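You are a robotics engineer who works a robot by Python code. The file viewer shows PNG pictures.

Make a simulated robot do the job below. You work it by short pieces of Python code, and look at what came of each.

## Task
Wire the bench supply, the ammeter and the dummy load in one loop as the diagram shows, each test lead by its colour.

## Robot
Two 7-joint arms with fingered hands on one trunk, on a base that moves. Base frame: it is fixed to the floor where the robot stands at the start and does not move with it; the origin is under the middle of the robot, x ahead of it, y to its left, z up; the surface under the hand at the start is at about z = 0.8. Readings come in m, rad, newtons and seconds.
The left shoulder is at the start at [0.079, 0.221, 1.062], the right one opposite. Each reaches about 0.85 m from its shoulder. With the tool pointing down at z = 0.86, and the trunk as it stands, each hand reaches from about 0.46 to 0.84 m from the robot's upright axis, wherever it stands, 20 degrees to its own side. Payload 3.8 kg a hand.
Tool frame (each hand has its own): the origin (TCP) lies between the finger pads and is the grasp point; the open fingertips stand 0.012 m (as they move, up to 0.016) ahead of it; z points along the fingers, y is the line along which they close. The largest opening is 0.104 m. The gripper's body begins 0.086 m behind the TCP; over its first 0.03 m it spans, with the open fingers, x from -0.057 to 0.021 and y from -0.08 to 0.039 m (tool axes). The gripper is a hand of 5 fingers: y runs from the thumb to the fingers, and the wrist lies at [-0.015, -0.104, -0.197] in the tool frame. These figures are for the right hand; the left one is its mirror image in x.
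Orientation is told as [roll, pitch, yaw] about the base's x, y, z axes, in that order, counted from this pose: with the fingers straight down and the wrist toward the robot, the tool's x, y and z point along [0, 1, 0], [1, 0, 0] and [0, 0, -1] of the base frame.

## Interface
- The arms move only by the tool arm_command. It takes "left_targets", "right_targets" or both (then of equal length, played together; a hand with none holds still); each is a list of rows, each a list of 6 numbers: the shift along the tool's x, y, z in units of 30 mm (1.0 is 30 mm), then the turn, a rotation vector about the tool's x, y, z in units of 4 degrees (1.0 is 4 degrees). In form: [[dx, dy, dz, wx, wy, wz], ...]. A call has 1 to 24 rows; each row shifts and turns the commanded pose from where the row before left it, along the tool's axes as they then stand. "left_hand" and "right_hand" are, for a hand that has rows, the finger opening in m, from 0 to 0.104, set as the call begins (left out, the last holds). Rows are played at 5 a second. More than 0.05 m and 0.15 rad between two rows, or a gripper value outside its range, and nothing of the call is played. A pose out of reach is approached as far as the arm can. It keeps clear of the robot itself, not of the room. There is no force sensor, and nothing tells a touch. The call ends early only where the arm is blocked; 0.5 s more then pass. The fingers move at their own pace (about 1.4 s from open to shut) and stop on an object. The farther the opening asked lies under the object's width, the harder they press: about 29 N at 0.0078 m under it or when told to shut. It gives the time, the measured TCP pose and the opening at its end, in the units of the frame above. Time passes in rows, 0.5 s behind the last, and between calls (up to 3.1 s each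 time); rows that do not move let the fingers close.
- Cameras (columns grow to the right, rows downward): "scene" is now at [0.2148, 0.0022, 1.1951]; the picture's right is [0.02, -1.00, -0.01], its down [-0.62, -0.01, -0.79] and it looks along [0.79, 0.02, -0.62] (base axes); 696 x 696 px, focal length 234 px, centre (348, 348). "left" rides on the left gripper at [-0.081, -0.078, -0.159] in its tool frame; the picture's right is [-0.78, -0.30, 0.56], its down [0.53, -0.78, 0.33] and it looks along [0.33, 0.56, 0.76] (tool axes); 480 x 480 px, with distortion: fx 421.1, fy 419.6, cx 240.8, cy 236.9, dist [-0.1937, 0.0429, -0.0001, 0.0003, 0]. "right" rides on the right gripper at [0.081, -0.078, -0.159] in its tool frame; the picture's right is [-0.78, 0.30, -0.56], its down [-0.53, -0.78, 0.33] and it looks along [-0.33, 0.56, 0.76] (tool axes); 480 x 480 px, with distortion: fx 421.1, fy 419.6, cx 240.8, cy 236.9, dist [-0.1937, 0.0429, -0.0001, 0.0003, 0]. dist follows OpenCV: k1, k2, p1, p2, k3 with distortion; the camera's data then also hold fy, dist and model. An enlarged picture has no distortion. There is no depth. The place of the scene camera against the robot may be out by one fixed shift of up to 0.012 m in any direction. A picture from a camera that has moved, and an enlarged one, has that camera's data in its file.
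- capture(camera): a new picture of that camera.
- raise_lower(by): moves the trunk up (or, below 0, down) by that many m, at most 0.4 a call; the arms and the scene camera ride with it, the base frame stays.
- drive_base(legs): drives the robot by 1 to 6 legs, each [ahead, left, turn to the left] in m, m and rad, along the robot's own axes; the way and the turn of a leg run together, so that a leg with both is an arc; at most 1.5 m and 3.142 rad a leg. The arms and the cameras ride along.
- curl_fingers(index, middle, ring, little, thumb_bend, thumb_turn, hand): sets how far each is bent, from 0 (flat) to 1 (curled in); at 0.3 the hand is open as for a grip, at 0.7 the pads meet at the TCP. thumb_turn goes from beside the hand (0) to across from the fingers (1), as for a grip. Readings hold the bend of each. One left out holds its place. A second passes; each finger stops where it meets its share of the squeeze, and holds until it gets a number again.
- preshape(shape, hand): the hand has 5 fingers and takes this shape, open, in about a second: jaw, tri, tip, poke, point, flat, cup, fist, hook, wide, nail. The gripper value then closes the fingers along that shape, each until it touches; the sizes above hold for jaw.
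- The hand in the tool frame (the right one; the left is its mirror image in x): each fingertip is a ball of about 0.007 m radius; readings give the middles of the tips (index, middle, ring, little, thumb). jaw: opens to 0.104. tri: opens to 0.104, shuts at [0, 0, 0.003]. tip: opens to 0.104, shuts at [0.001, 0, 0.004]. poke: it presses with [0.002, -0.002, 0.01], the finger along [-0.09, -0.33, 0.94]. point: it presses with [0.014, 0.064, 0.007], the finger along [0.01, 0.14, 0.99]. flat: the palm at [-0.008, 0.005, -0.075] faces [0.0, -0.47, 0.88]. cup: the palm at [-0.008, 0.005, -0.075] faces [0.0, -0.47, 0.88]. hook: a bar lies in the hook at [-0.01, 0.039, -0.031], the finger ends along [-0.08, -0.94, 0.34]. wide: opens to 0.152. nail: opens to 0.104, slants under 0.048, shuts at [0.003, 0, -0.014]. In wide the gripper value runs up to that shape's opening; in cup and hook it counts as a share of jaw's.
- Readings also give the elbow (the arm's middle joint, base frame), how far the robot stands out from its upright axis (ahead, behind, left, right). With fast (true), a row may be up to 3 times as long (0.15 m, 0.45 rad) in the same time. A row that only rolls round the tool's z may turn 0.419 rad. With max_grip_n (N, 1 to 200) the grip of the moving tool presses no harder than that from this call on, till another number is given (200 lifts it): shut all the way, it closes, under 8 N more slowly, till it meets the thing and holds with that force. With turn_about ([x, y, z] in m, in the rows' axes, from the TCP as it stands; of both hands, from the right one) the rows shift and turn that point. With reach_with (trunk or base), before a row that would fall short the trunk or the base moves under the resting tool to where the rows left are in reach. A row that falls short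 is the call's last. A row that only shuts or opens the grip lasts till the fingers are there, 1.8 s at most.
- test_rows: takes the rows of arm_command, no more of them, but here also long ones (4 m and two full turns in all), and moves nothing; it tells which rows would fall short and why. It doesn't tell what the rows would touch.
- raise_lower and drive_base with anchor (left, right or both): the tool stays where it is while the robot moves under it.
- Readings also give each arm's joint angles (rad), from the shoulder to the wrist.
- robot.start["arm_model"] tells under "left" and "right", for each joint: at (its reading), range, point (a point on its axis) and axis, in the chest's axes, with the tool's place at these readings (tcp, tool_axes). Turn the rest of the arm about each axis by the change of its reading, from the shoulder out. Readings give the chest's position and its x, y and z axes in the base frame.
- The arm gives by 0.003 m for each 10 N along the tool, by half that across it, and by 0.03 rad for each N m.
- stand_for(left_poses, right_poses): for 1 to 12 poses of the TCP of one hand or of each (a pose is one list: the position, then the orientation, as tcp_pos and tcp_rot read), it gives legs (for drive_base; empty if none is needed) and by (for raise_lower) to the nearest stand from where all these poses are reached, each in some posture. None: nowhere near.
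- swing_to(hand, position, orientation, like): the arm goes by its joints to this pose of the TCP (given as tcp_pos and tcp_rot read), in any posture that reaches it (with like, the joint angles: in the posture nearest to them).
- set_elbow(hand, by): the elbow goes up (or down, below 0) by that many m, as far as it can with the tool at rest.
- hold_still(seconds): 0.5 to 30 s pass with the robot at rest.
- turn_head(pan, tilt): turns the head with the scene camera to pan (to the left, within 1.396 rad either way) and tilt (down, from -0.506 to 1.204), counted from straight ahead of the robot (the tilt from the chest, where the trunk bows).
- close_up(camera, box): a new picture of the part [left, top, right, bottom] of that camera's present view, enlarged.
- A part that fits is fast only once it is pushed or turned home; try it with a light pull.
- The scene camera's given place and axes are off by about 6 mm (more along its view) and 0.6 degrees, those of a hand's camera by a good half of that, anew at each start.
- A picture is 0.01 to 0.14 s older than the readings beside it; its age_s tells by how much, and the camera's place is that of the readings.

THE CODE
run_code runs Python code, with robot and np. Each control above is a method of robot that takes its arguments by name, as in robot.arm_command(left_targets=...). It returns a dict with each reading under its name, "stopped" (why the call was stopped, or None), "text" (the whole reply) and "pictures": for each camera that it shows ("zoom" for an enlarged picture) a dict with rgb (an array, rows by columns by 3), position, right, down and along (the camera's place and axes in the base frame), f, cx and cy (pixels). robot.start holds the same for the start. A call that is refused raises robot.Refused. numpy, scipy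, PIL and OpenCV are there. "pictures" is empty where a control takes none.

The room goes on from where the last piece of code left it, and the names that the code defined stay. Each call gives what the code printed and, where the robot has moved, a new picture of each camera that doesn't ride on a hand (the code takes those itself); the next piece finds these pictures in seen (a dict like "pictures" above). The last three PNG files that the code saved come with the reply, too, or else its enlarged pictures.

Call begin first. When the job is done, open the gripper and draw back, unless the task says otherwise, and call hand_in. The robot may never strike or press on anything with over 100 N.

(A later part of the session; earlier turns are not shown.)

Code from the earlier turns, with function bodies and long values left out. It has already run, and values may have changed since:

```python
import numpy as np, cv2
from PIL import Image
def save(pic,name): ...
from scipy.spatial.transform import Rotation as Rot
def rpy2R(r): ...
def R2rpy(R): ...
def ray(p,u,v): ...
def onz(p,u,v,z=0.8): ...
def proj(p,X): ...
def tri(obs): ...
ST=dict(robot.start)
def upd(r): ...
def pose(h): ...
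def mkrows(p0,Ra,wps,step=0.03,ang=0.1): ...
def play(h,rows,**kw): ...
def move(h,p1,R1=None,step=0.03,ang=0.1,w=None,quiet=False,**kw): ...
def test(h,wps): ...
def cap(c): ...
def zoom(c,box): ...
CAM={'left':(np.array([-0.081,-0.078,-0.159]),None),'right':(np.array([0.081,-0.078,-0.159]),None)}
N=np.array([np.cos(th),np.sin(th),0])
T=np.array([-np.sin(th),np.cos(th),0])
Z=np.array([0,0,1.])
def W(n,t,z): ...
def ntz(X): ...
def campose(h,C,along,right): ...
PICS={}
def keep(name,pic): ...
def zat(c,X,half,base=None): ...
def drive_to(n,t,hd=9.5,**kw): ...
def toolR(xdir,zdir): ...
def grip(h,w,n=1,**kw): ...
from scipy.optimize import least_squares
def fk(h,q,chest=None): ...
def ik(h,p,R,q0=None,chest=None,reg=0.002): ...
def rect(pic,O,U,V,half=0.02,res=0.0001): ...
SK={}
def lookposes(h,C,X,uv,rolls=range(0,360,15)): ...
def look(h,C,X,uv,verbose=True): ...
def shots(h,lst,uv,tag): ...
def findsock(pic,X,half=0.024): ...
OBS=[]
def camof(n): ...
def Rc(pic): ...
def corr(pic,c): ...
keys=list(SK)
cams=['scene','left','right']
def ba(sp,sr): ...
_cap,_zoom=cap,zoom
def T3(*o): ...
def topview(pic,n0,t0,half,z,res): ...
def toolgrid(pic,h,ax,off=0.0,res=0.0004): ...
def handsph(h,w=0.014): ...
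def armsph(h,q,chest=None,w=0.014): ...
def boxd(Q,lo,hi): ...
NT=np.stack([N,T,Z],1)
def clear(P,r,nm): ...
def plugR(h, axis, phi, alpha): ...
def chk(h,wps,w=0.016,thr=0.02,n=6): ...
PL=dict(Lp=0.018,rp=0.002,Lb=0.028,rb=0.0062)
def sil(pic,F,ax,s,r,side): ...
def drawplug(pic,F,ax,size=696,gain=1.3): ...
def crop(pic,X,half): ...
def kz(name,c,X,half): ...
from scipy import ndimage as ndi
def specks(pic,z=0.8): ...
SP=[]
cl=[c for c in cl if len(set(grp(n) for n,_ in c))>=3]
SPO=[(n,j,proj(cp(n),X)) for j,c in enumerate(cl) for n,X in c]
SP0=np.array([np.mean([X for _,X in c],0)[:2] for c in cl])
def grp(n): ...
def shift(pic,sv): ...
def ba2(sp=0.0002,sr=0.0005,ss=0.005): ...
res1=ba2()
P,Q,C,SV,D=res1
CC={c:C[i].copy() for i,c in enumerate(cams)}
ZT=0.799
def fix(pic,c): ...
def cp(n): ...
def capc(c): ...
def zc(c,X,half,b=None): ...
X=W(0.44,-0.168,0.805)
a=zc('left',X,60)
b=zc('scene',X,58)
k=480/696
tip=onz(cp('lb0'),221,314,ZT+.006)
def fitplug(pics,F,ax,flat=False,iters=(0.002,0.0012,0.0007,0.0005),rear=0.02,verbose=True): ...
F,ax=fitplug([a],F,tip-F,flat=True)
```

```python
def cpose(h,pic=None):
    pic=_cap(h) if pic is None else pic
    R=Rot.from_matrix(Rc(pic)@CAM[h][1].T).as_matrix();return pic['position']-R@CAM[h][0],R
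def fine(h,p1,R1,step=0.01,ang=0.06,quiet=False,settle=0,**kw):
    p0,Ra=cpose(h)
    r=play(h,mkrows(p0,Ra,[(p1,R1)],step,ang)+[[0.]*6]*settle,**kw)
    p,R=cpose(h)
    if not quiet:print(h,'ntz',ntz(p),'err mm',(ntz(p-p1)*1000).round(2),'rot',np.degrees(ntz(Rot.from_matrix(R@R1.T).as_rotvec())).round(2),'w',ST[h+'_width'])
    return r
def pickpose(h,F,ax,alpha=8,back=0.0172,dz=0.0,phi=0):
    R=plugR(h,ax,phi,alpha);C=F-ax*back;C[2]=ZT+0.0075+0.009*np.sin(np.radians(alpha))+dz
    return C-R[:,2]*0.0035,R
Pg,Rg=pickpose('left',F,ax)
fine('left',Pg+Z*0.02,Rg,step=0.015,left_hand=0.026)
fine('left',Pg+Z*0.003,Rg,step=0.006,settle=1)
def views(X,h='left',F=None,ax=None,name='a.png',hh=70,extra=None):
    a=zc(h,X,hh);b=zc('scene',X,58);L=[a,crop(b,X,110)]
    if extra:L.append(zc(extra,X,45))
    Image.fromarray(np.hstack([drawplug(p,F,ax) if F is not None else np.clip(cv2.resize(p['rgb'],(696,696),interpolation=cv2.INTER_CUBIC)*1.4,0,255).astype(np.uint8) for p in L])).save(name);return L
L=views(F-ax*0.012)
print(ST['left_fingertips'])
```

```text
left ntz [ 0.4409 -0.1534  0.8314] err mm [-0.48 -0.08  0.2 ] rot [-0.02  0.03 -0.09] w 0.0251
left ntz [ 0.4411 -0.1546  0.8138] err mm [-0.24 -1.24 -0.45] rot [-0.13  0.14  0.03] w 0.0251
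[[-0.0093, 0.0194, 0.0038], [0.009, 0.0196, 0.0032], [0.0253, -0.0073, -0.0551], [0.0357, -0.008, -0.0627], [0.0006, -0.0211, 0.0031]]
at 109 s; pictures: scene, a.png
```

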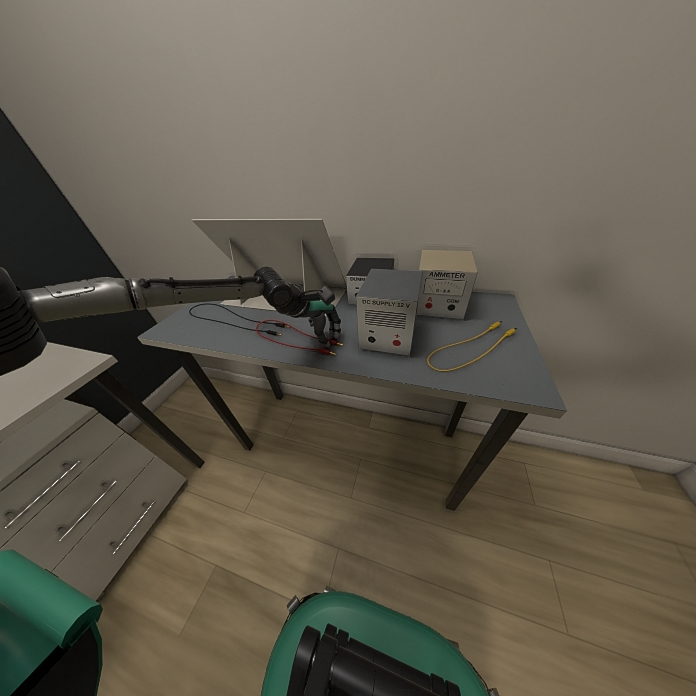

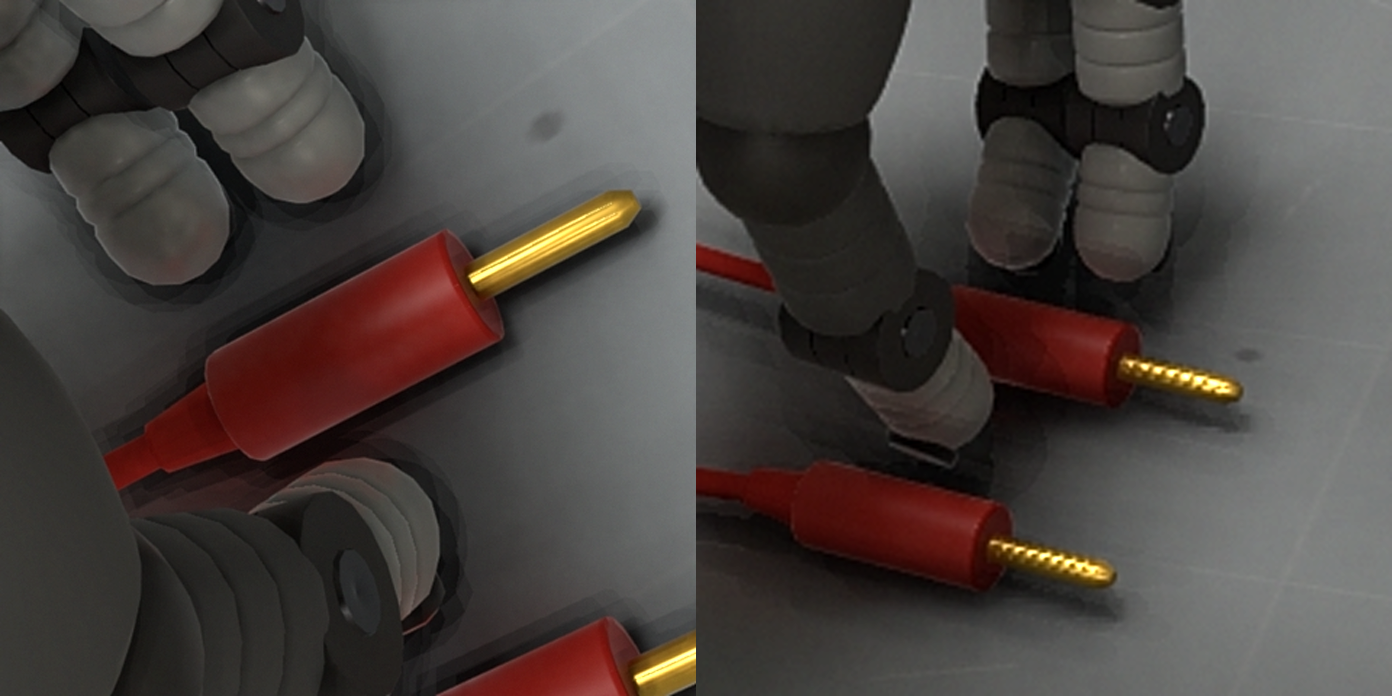

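```python
fine('left',Pg,Rg,step=0.002,settle=1)
grip('left',0.0,max_grip_n=6)
grip('left',0.0,n=3)
print(ST['left_width'],ST['left_fingertips'],ntz(cpose('left')[0]))
L=views(F-ax*0.012,name='a.png')
grip('left',0.0,n=4,max_grip_n=25)
print(ST['left_width'],ST['left_fingertips'],ntz(cpose('left')[0]))
L=views(F-ax*0.012,name='b.png')
```

```text
left ntz [ 0.4418 -0.1529  0.8138] err mm [0.44 0.47 2.55] rot [-0.11 -0.12 -0.02] w 0.0252
0.0033 [[-0.0083, 0.0082, 0.0043], [0.0074, 0.0096, 0.004], [0.0241, -0.0069, -0.0632], [0.0354, -0.0071, -0.0696], [-0.0008, -0.012, 0.0031]] [ 0.4428 -0.1518  0.8137]
0.0007 [[-0.0101, 0.0076, 0.0046], [0.0097, 0.0092, 0.0043], [0.0245, -0.007, -0.0615], [0.0361, -0.0067, -0.0678], [0.001, -0.0105, 0.0028]] [ 0.4415 -0.1505  0.815 ]
at 113 s; pictures: scene, a.png, b.png
```

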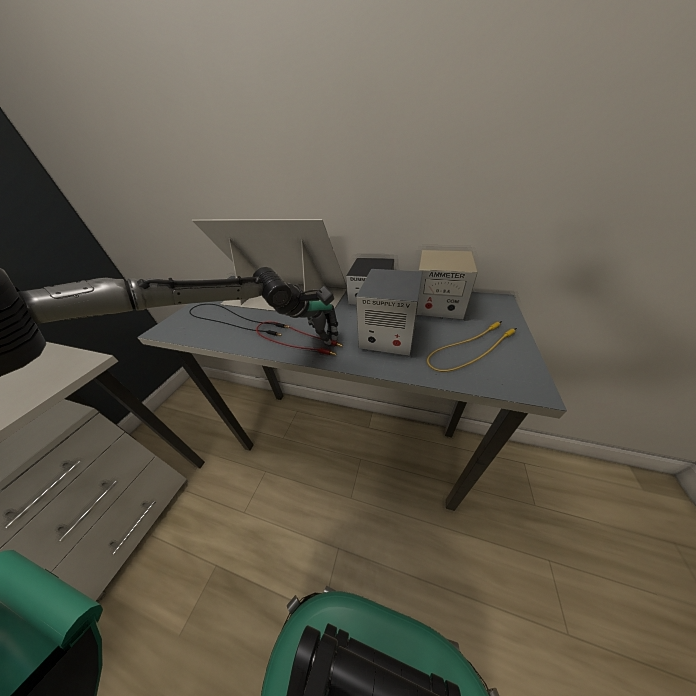

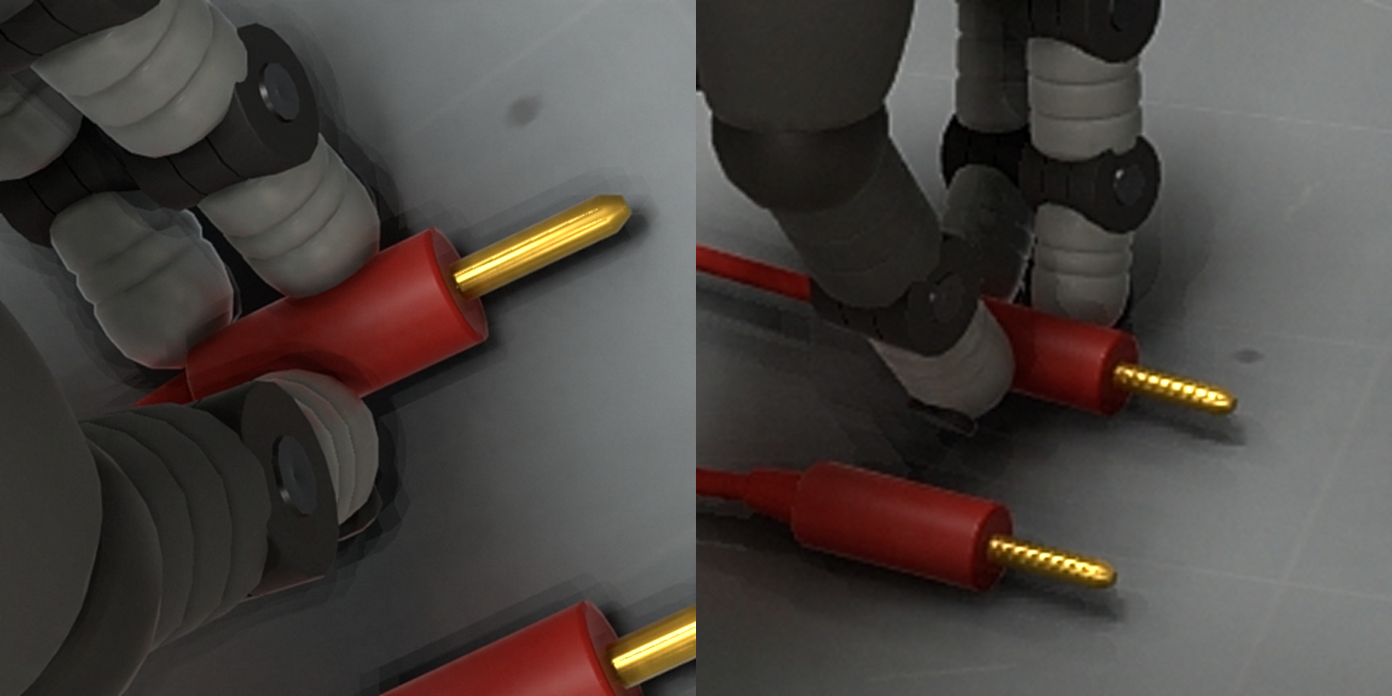

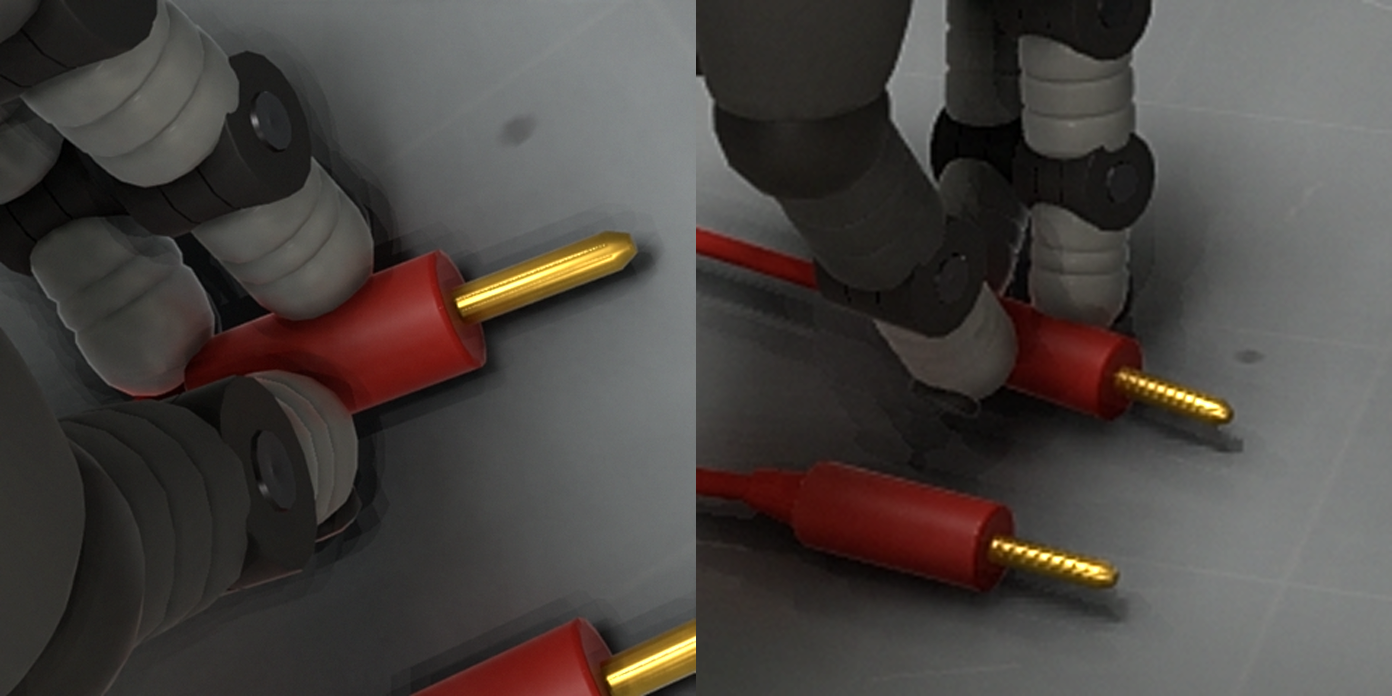

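```python
def shiftw(h,d,n=1,settle=0,**kw):
    p,R=pose(h);row=list(map(float,R.T@np.array(d)/0.03/n))+[0.,0.,0.]
    return play(h,[row]*n+[[0.]*6]*settle,**kw)
shiftw('left',Z*0.010,n=5,settle=2)
print(ST['left_width'],ST['left_fingertips'],ntz(cpose('left')[0]))
L=views(F-ax*0.012+Z*0.005,name='a.png')
```

```text
0.0001 [[-0.0095, 0.0034, 0.0034], [0.0081, 0.0048, 0.0026], [0.0249, -0.0062, -0.0603], [0.0358, -0.0076, -0.0661], [-0.0011, -0.003, 0.002]] [ 0.4417 -0.1516  0.823 ]
at 115 s; pictures: scene, a.png
```

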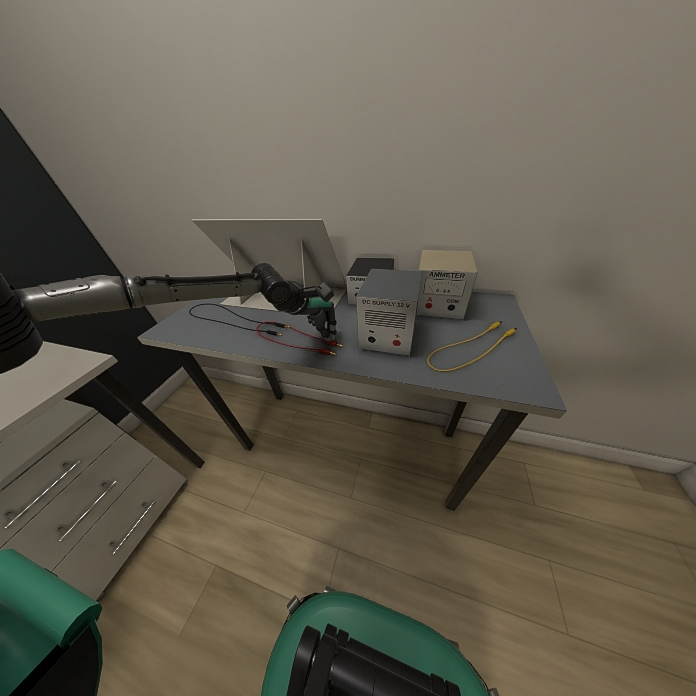

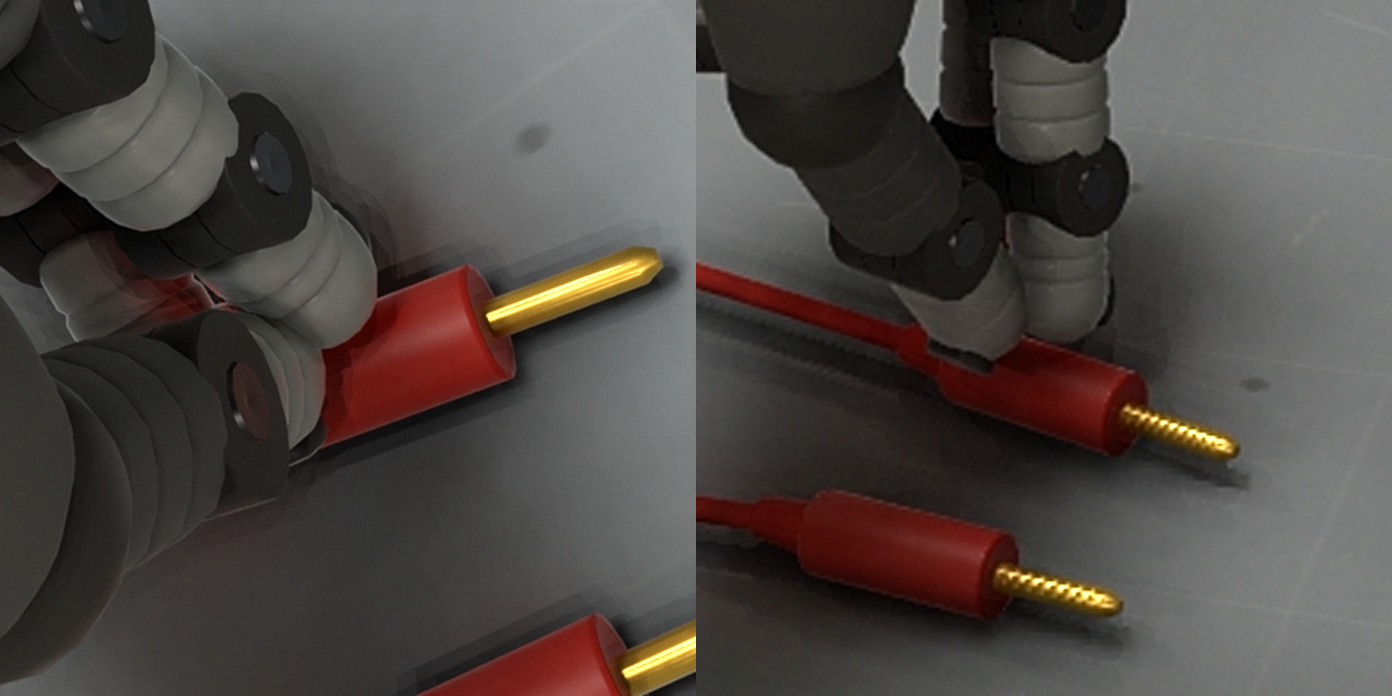

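```python
shiftw('left',Z*0.03,n=2)
Pv=W(0.38,-0.20,1.05);Rv=plugR('left',-T,0,0)
move('left',W(0.40,-0.16,0.97),Rg,w=0.026);move('left',Pv,Rv)
Cv=W(0.38,-0.50,1.05)
for p,R in lookposes('right',Cv,Pv,(130,200),range(0,360,20)):
    q,e=ik('right',p,R)
    if e<0.001:
        P_,r_,nm=armsph('right',q);c=clear(P_,r_,nm);PL_,rl,nl=armsph('left',ST['left_joint angles'])
        dd=(np.linalg.norm(P_[:,None]-PL_[None],axis=2)-r_[:,None]-rl[None]).min()
        print(ntz(p),np.degrees(Rot.from_matrix(R@pose('right')[1].T).magnitude()).round(),q.round(2),min(c.values()),round(dd,3))
print(ST['right_joint angles'])
```

```text
left at [ 0.4207 -0.0932  0.9701] err [-0.0002 -0.0014  0.0001] rot err deg [ 0.04  0.   -0.1 ] w 0.0254
left at [ 0.4071 -0.1361  1.0494] err [-0.0007 -0.0016 -0.0006] rot err deg [ 0.19 -0.43 -0.05] w 0.0254
[ 0.4446 -0.3176  1.0229] 129.0 [ 1.88  0.16 -1.94  0.62 -2.65 -1.24 -1.62] (0.0494, 'thumb') 0.077
[ 0.4314 -0.3176  1.0024] 119.0 [ 1.84  0.22 -1.94  0.74 -2.62 -1.16 -1.36] (0.0303, 'thumb') 0.082
[ 0.4121 -0.3176  0.9877] 111.0 [ 1.83  0.31 -1.94  0.92 -2.59 -1.05 -1.12] (0.0113, 'little') 0.085
[ 0.3888 -0.3176  0.9805] 105.0 [ 1.83  0.4  -1.96  1.13 -2.54 -0.92 -0.89] (-0.0088, 'little') 0.089
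[ 0.3645 -0.3176  0.9817] 101.0 [ 1.86  0.49 -1.99  1.34 -2.48 -0.8  -0.65] (-0.0081, 'ring') 0.092
[ 0.3421 -0.3176  0.9911] 100.0 [ 1.92  0.57 -2.03  1.53 -2.41 -0.69 -0.39] (0.0225, 'middle') 0.095
[ 0.3242 -0.3176  1.0076] 102.0 [ 2.01  0.63 -2.08  1.69 -2.34 -0.61 -0.1 ] (0.0451, 'index') 0.097
[ 0.3131 -0.3176  1.0292] 106.0 [ 1.17  0.65 -0.98  1.81 -0.94  0.58 -1.58] (0.0703, 'index') 0.096
[ 0.31   -0.3176  1.0534] 113.0 [ 1.32  0.73 -1.09  1.88 -0.88  0.54 -1.16] (0.096, 'index') 0.095
[ 0.3154 -0.3176  1.0771] 122.0 [ 1.48  0.75 -1.18  1.89 -0.79  0.54 -0.79] (0.1198, 'index') 0.092
[ 0.3286 -0.3176  1.0976] 133.0 [ 1.62  0.74 -1.24  1.83 -0.67  0.6  -0.46] (0.1402, 'index') 0.084
[ 0.3479 -0.3176  1.1123] 144.0 [ 1.72  0.7  -1.28  1.72 -0.55  0.68 -0.17] (0.1557, 'index') 0.068
[ 0.3712 -0.3176  1.1195] 157.0 [ 1.79  0.63 -1.31  1.56 -0.44  0.78  0.1 ] (0.1568, 'cam') 0.05
[ 0.3955 -0.3176  1.1183] 169.0 [ 1.82  0.55 -1.33  1.38 -0.36  0.89  0.37] (0.1565, 'index') 0.058
[ 0.4179 -0.3176  1.1089] 178.0 [ 2.14  0.44 -1.88  1.18 -2.84 -1.   -2.82] (0.1455, 'thumb') 0.07
[ 0.4358 -0.3176  1.0924] 165.0 [ 2.06  0.34 -1.84  0.97 -2.84 -1.1  -2.49] (0.1248, 'thumb') 0.068
[ 0.4469 -0.3176  1.0708] 152.0 [ 2.    0.25 -1.88  0.77 -2.77 -1.19 -2.19] (0.1, 'thumb') 0.072
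[ 0.45   -0.3176  1.0466] 140.0 [ 1.93  0.17 -1.92  0.64 -2.7  -1.25 -1.9 ] (0.0739, 'thumb') 0.074
[2.512, 1.421, -1.822, 2.236, -2.098, 1.353, -1.075]
at 119 s; pictures: scene
```

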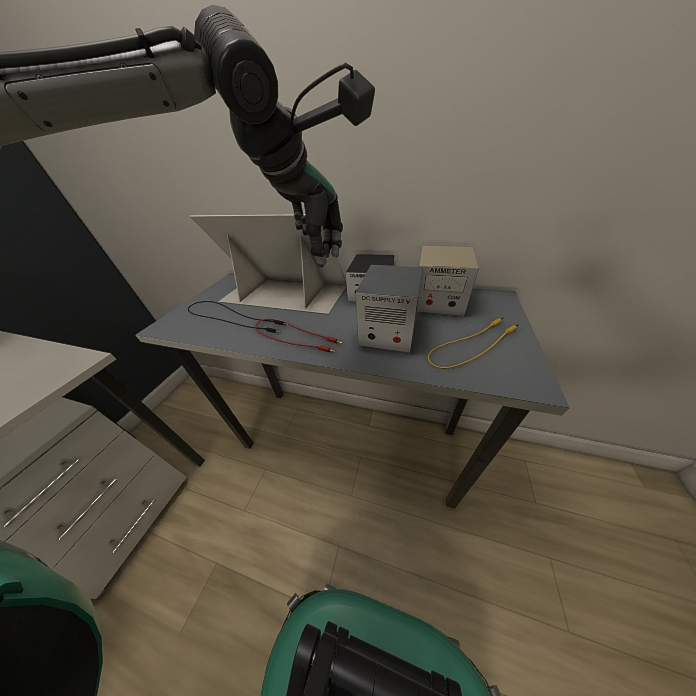

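```python
p,R=lookposes('right',Cv,Pv,(130,200),range(0,360,20))[7]
q,e=ik('right',p,R)
r=upd(robot.swing_to(hand='right',position=list(map(float,p+np.array([0,-0.06,0.03]))),orientation=list(map(float,R2rpy(R))),like=list(map(float,q))))
print(r['stopped'],ST['right_joint angles'])
move('right',p,R)
def tipview(half=0.045):
    pl,Rl=cpose('left');z=zc('right',pl-Rl[:,2]*0.015,70);res=0.0002
    im=np.clip(rect(z,pl-Rl[:,2]*0.015,Rl[:,1],Rl[:,2],half,res)*1.6,0,255).astype(np.uint8);k=im.shape[0]//2
    def px(y,z):return (int(k+y/res),int(k+(z+0.015)/res))
    cv2.line(im,px(-1,0),px(1,0),(255,255,0),1);cv2.line(im,px(0,-1),px(0,1),(255,255,0),1)
    for i in(0,1,4):
        x,y,zz=ST['left_fingertips'][i];X=pl+Rl@np.array([x,y,zz]);o=z['position'];d=X-o;s=((pl-o)@Rl[:,0])/(d@Rl[:,0]);Y=Rl.T@(o+d*s-pl)
        cv2.circle(im,px(Y[1],Y[2]),int(0.007/res*s),(0,255,0),1)
    return im
ims=[]
for sh,ws in[('tri',[0.026,0.012]),('nail',[0.036,0.022,0.012,0.0])]:
    upd(robot.preshape(shape=sh,hand='left'))
    for w in ws:
        grip('left',w);grip('left',w,n=2);print(sh,w,ST['left_width'],ST['left_bend'],ST['left_fingertips']);ims.append(tipview())
Image.fromarray(np.vstack([np.hstack(ims[:3]),np.hstack(ims[3:])])).save('a.png')
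```

```text
None [1.693, 0.963, -1.525, 1.908, -0.112, 0.515, -2.11]
right at [ 0.3651 -0.2603  1.0289] err [ 0.0039  0.0013 -0.0003] rot err deg [0.29 0.12 0.26] w 0.0204
tri 0.026 0.0254 [0.6, 0.6, 0.95, 0.96, 0.6, 1.0] [[-0.0084, 0.0198, 0.0039], [0.0084, 0.0203, 0.0039], [0.0254, -0.0061, -0.0546], [0.0358, -0.0076, -0.0623], [-0.0001, -0.0215, 0.003]]
tri 0.012 0.0102 [0.64, 0.65, 0.95, 0.96, 0.66, 1.0] [[-0.0096, 0.013, 0.0045], [0.0082, 0.0131, 0.0037], [0.0254, -0.0061, -0.0546], [0.0371, -0.0081, -0.0614], [-0.0003, -0.0143, 0.0029]]
nail 0.036 0.036 [0.67, 0.93, 0.95, 0.96, 0.48, 1.0] [[-0.0015, 0.0258, -0.0143], [0.0093, -0.0036, -0.0474], [0.0254, -0.0061, -0.0546], [0.0374, -0.0071, -0.0618], [-0.0017, -0.0257, -0.0153]]
nail 0.022 0.0216 [0.72, 0.93, 0.95, 0.96, 0.5, 1.0] [[-0.0008, 0.0178, -0.0134], [0.0093, -0.0036, -0.0474], [0.0254, -0.0061, -0.0546], [0.0369, -0.0079, -0.062], [-0.0024, -0.0191, -0.015]]
nail 0.012 0.0118 [0.73, 0.93, 0.95, 0.96, 0.5, 1.0] [[-0.0035, 0.0138, -0.0129], [0.0093, -0.0036, -0.0474], [0.025, -0.0073, -0.056], [0.0369, -0.0079, -0.062], [-0.0039, -0.0142, -0.0149]]
nail 0.0 0.0 [0.77, 1.0, 1.0, 1.0, 0.52, 1.0] [[-0.0049, 0.0038, -0.0147], [0.0084, -0.0043, -0.0571], [0.0255, -0.0073, -0.0643], [0.0366, -0.0069, -0.0701], [-0.0024, -0.0061, -0.0164]]
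at 140 s; pictures: scene, a.png
```

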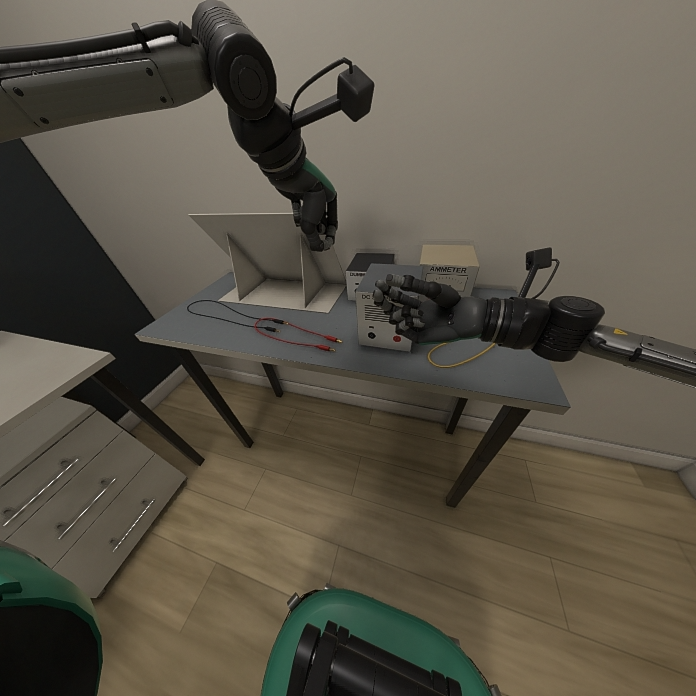

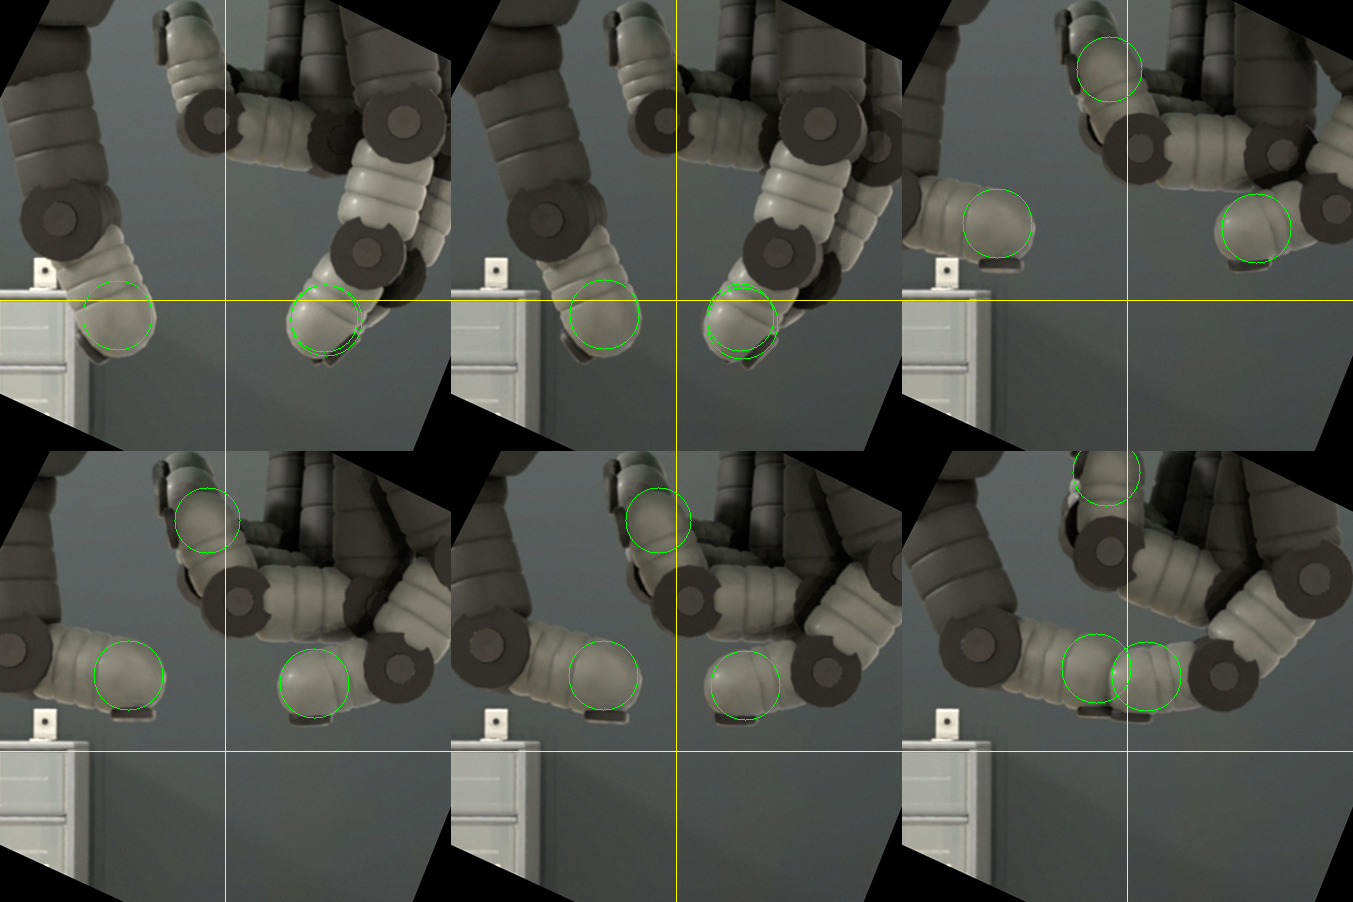

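```python
move('right',W(0.30,-0.45,1.03))
grip('left',0.024)
PIN=np.array([-0.0035,0,-0.014])
def handsph_nail(h,w=0.012):
    e=(w-0.012)/2
    S=[(-0.003,-0.013-e,-0.0145,.0085,'thumb'),(-0.003,-0.033-e,-0.0205,.009,'thumb'),(-0.003,-0.033-e*.7,-0.036,.009,'thumb'),(-0.003,-0.034-e*.4,-0.05,.012,'thumb'),(-0.005,-0.032,-0.07,.017,'thumb')]
    S+=[(-0.0035,0.013+e,-0.013,.008,'index'),(-0.005,0.029+e,-0.016,.008,'index'),(-0.008,0.046+e*.6,-0.036,.009,'index'),(-0.011,0.04,-0.052,.009,'index'),(-0.014,0.035,-0.068,.011,'index')]
    S+=[(0.009,0.031,-0.029,.009,'middle'),(0.009,0.016,-0.03,.008,'middle'),(0.009,0.002,-0.03,.008,'middle'),(0.009,-0.004,-0.047,.008,'middle'),(0.009,0.033,-0.05,.009,'middle'),(0.008,0.035,-0.07,.011,'middle')]
    P,r,nm=_hs('left',w);keepi=[i for i,n in enumerate(nm) if n not in('thumb','index','middle')]
    P=np.vstack([np.array([s[:3] for s in S]),P[keepi]]);r=np.r_[[s[3] for s in S],r[keepi]];nm=[s[4] for s in S]+[nm[i] for i in keepi]
    if h=='right':P[:,0]*=-1
    return P,r,nm
_hs=handsph
def handsph(h,w=0.012): return handsph_nail(h,w) if ST[h+'_shape']=='nail' else _hs(h,w)
def nailpose(h,F,ax,alpha=15,back=0.015,hgt=0.0092,phi=0):
    R=plugR(h,ax,phi,alpha);C=F-ax*back;C[2]=ZT+hgt
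    return C-R@(PIN*np.array([1 if h=='left' else -1,1,1])),R
Pg,Rg=nailpose('left',F,ax)
move('left',W(0.42,-0.15,0.97),Rg);move('left',Pg+Z*0.035,Rg)
upd(robot.hold_still(seconds=0.5))
a=zc('left',F-ax*0.008,60);b=zc('scene',F,58)
F,ax=fitplug([a],F,ax,flat=True,iters=(0.004,0.003,0.002,0.001,0.0005))
F2,ax2=fitplug([b],F,ax,flat=True)
Image.fromarray(np.hstack([drawplug(a,F,ax),drawplug(crop(b,F-ax*0.008,110),F,ax)])).save('a.png')
```

```text
right at [ 0.3696 -0.3943  1.0299] err [-0.0006  0.     -0.0001] rot err deg [ 0.12 -0.03 -0.15] w 0.0204
left at [ 0.4393 -0.079   0.9711] err [ 0.0003 -0.0004  0.0011] rot err deg [-0.37  0.27 -0.04] w 0.0227
left at [ 0.4619 -0.0799  0.8281] err [ 0.0011  0.0014 -0.0007] rot err deg [-0.01 -0.    0.02] w 0.0227
fit F [ 0.4366 -0.1732  0.805 ] tip [ 0.4324 -0.1907  0.805 ] ax [-0.2329 -0.9725 -0.    ] n 44 med res mm 0.01039354525148544 dr [ 0.     -0.0001]
fit F [ 0.4365 -0.1724  0.805 ] tip [ 0.4324 -0.1899  0.805 ] ax [-0.2259 -0.9741  0.    ] n 44 med res mm 0.0021523723691655354 dr [-0.0001 -0.0001]
at 148 s; pictures: scene, a.png
```

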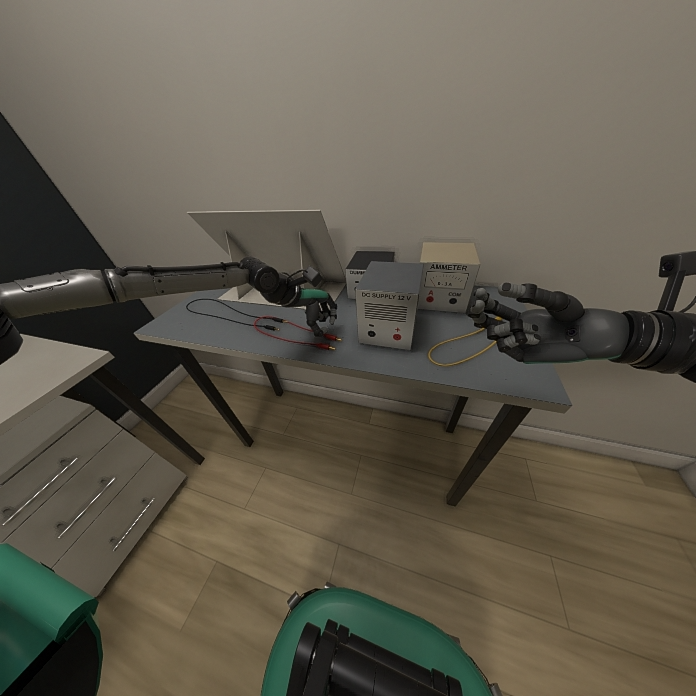

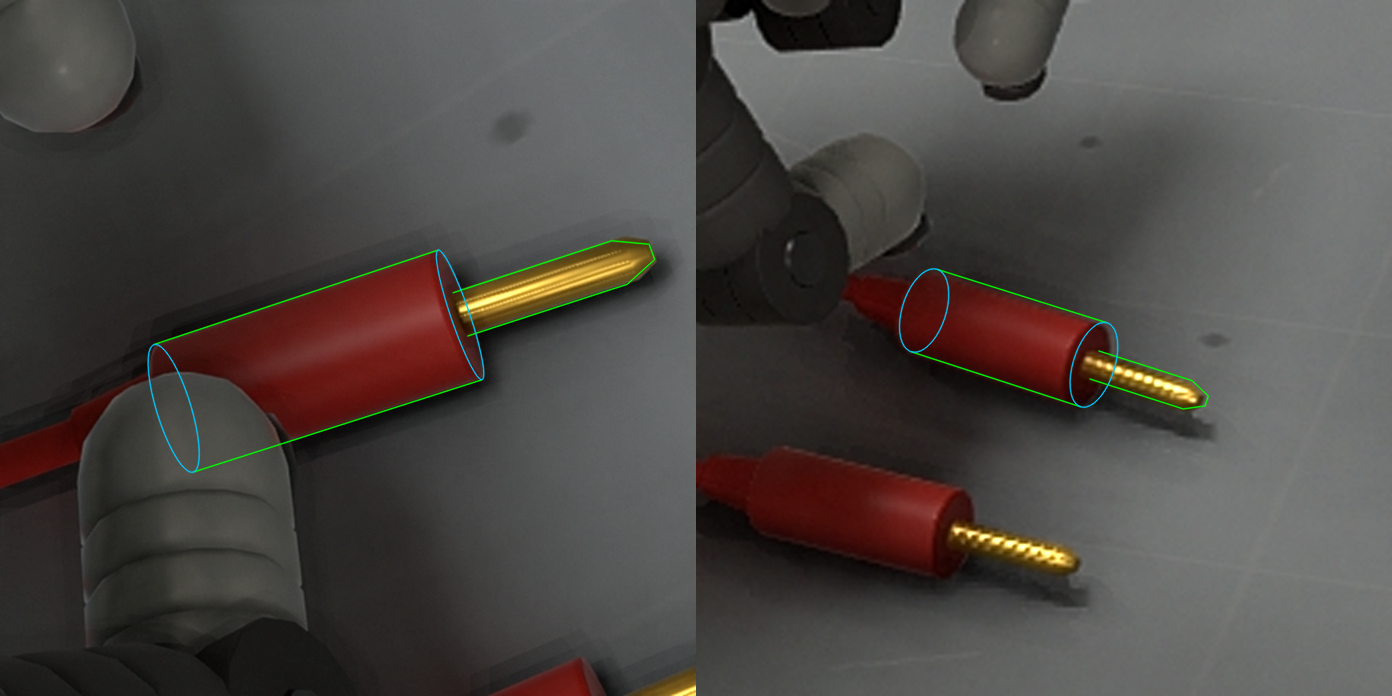

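```python
shiftw('left',Z*0.04,n=2)
upd(robot.preshape(shape='tri',hand='left'));grip('left',0.024)
def tripose(h,F,ax,alpha=0,back=0.0155,phi=-1.5):
    R=plugR(h,ax,phi,alpha);C=F-ax*back;C[2]=ZT+0.0093+0.012*np.sin(np.radians(abs(alpha)))
    return C-R[:,2]*0.0035,R
Pg,Rg=tripose('left',F,ax)
print(ntz(Pg))
fine('left',Pg+Z*0.02,Rg,step=0.015)
fine('left',Pg+Z*0.003,Rg,step=0.006,settle=1)
fine('left',Pg-Z*0.0015,Rg,step=0.002,settle=1)
grip('left',0.0,max_grip_n=4)
grip('left',0.0,n=3)
print(ST['left_width'],ST['left_fingertips'],ntz(cpose('left')[0]))
L=views(F-ax*0.012,name='a.png')
shiftw('left',Z*0.010,n=5,settle=2)
print(ST['left_width'],ST['left_fingertips'],ntz(cpose('left')[0]))
L=views(F-ax*0.012+Z*0.005,name='b.png')
```

```text
[ 0.4402 -0.1581  0.8118]
left ntz [ 0.4399 -0.1585  0.8305] err mm [-0.28 -0.4  -1.3 ] rot [ 0.04 -0.09  0.12] w 0.0248
left ntz [ 0.4391 -0.1577  0.8154] err mm [-1.09  0.36  0.6 ] rot [-0.06 -0.15  0.22] w 0.0248
left ntz [ 0.4406 -0.1585  0.8125] err mm [ 0.47 -0.43  2.23] rot [-0.03 -0.15 -0.29] w 0.0249
0.0029 [[-0.009, 0.0079, 0.0045], [0.0095, 0.0097, 0.0039], [0.0261, -0.0059, -0.0627], [0.0371, -0.0068, -0.0681], [-0.0009, -0.0124, 0.0042]] [ 0.4398 -0.1584  0.8138]
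0.0029 [[-0.009, 0.0079, 0.0045], [0.0095, 0.0097, 0.0039], [0.0261, -0.0059, -0.0627], [0.0371, -0.0068, -0.0681], [-0.0009, -0.0124, 0.0042]] [ 0.4421 -0.158   0.8224]
at 159 s; pictures: scene, a.png, b.png
```

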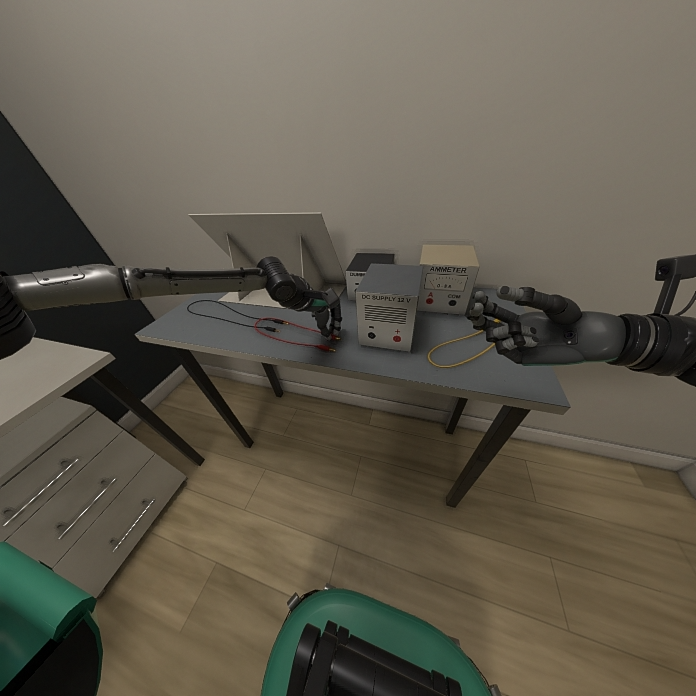

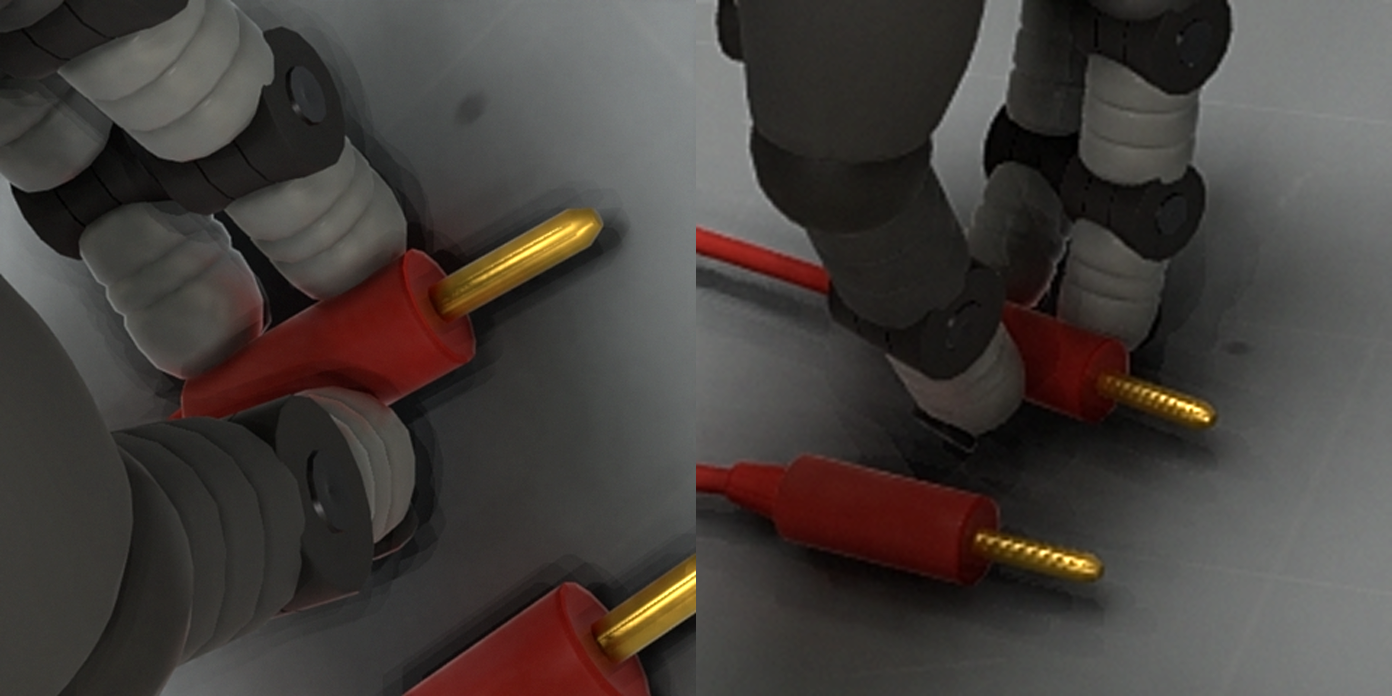

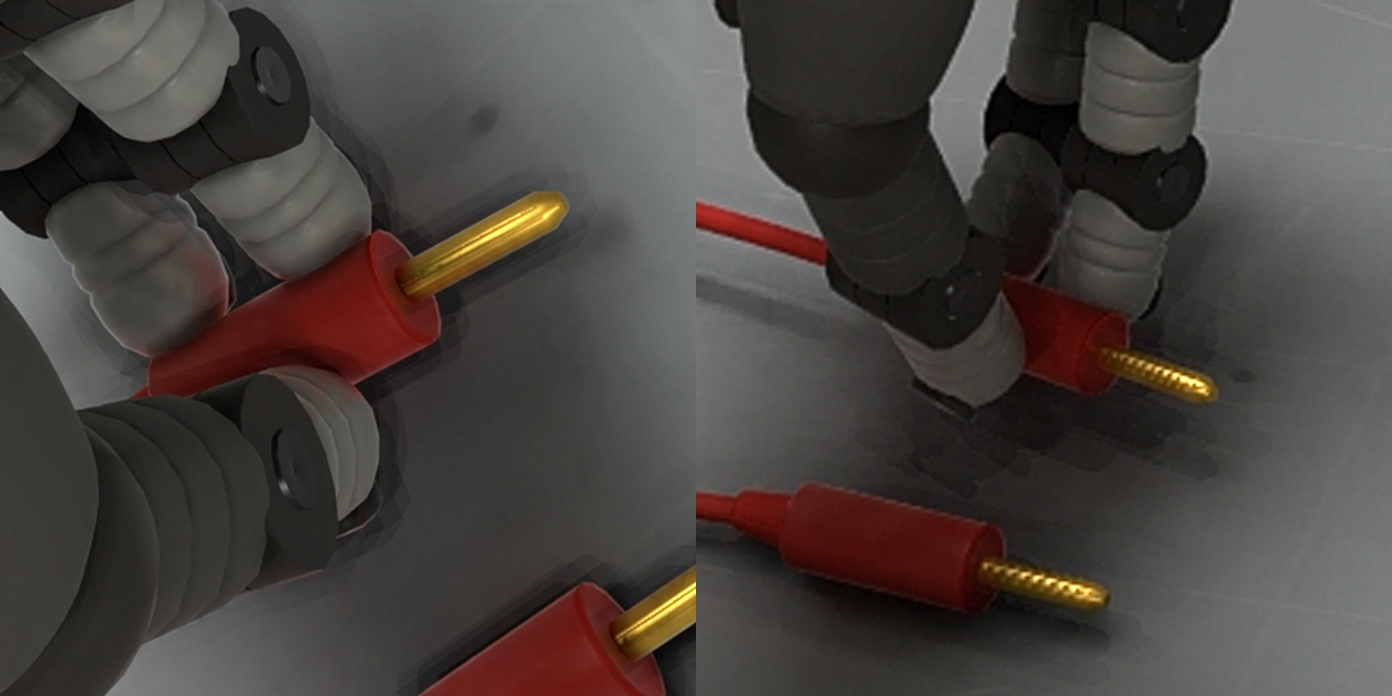

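```python
IH={'left':(np.array([-0.0155,-0.001,0.0075]),np.array([-1.,0,0]))}
def inhand(h='left',others=('scene',),name='a.png',iters=(0.003,0.002,0.001,0.0005),rear=0.012,lw=0.5):
    p,R=cpose(h);F=p+R@IH[h][0];ax=R@IH[h][1]
    L=[zc(h,F+ax*0.0,70)]
    for c in others:
        if c=='scene':L.append(crop(zc(c,F,58),F,100))
        else:L.append(zc(c,F,45))
    for q in L:q['lw']=lw
    F,ax=fitplug(L,F,ax,iters=iters,rear=rear)
    IH[h]=(R.T@(F-p),R.T@ax);print('in hand F',IH[h][0],'ax',IH[h][1],'tip',IH[h][0]+IH[h][1]*PL['Lp'])
    Image.fromarray(np.hstack([drawplug(q,F,ax) for q in L])).save(name);return F,ax,L
F,ax,L=inhand()
upd(robot.hold_still(seconds=15))
F,ax,L=inhand(name='b.png')
print(ST['left_width'],ST['left_fingertips'])
```

```text
fit F [ 0.4374 -0.171   0.8122] tip [ 0.4327 -0.1884  0.8119] ax [-0.2619 -0.965  -0.0146] n 88 med res mm 0.022081838726831365 dr [-0.0001 -0.0001]
in hand F [-0.0137 -0.0018  0.0102] ax [-0.9996 -0.0236  0.0161] tip [-0.0317 -0.0022  0.0105]
fit F [ 0.4375 -0.1712  0.8122] tip [ 0.4332 -0.1887  0.8122] ax [-0.2349 -0.972  -0.0002] n 88 med res mm 0.02088910121094343 dr [-0.0001 -0.0001]
in hand F [-0.0138 -0.0016  0.0099] ax [-1.      0.0051  0.0023] tip [-0.0318 -0.0016  0.01  ]
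0.0046 [[-0.0089, 0.0083, 0.0048], [0.0095, 0.0097, 0.0039], [0.0248, -0.005, -0.0631], [0.0371, -0.0068, -0.0681], [-0.0015, -0.0125, 0.0043]]
at 174 s; pictures: scene, a.png, b.png
```

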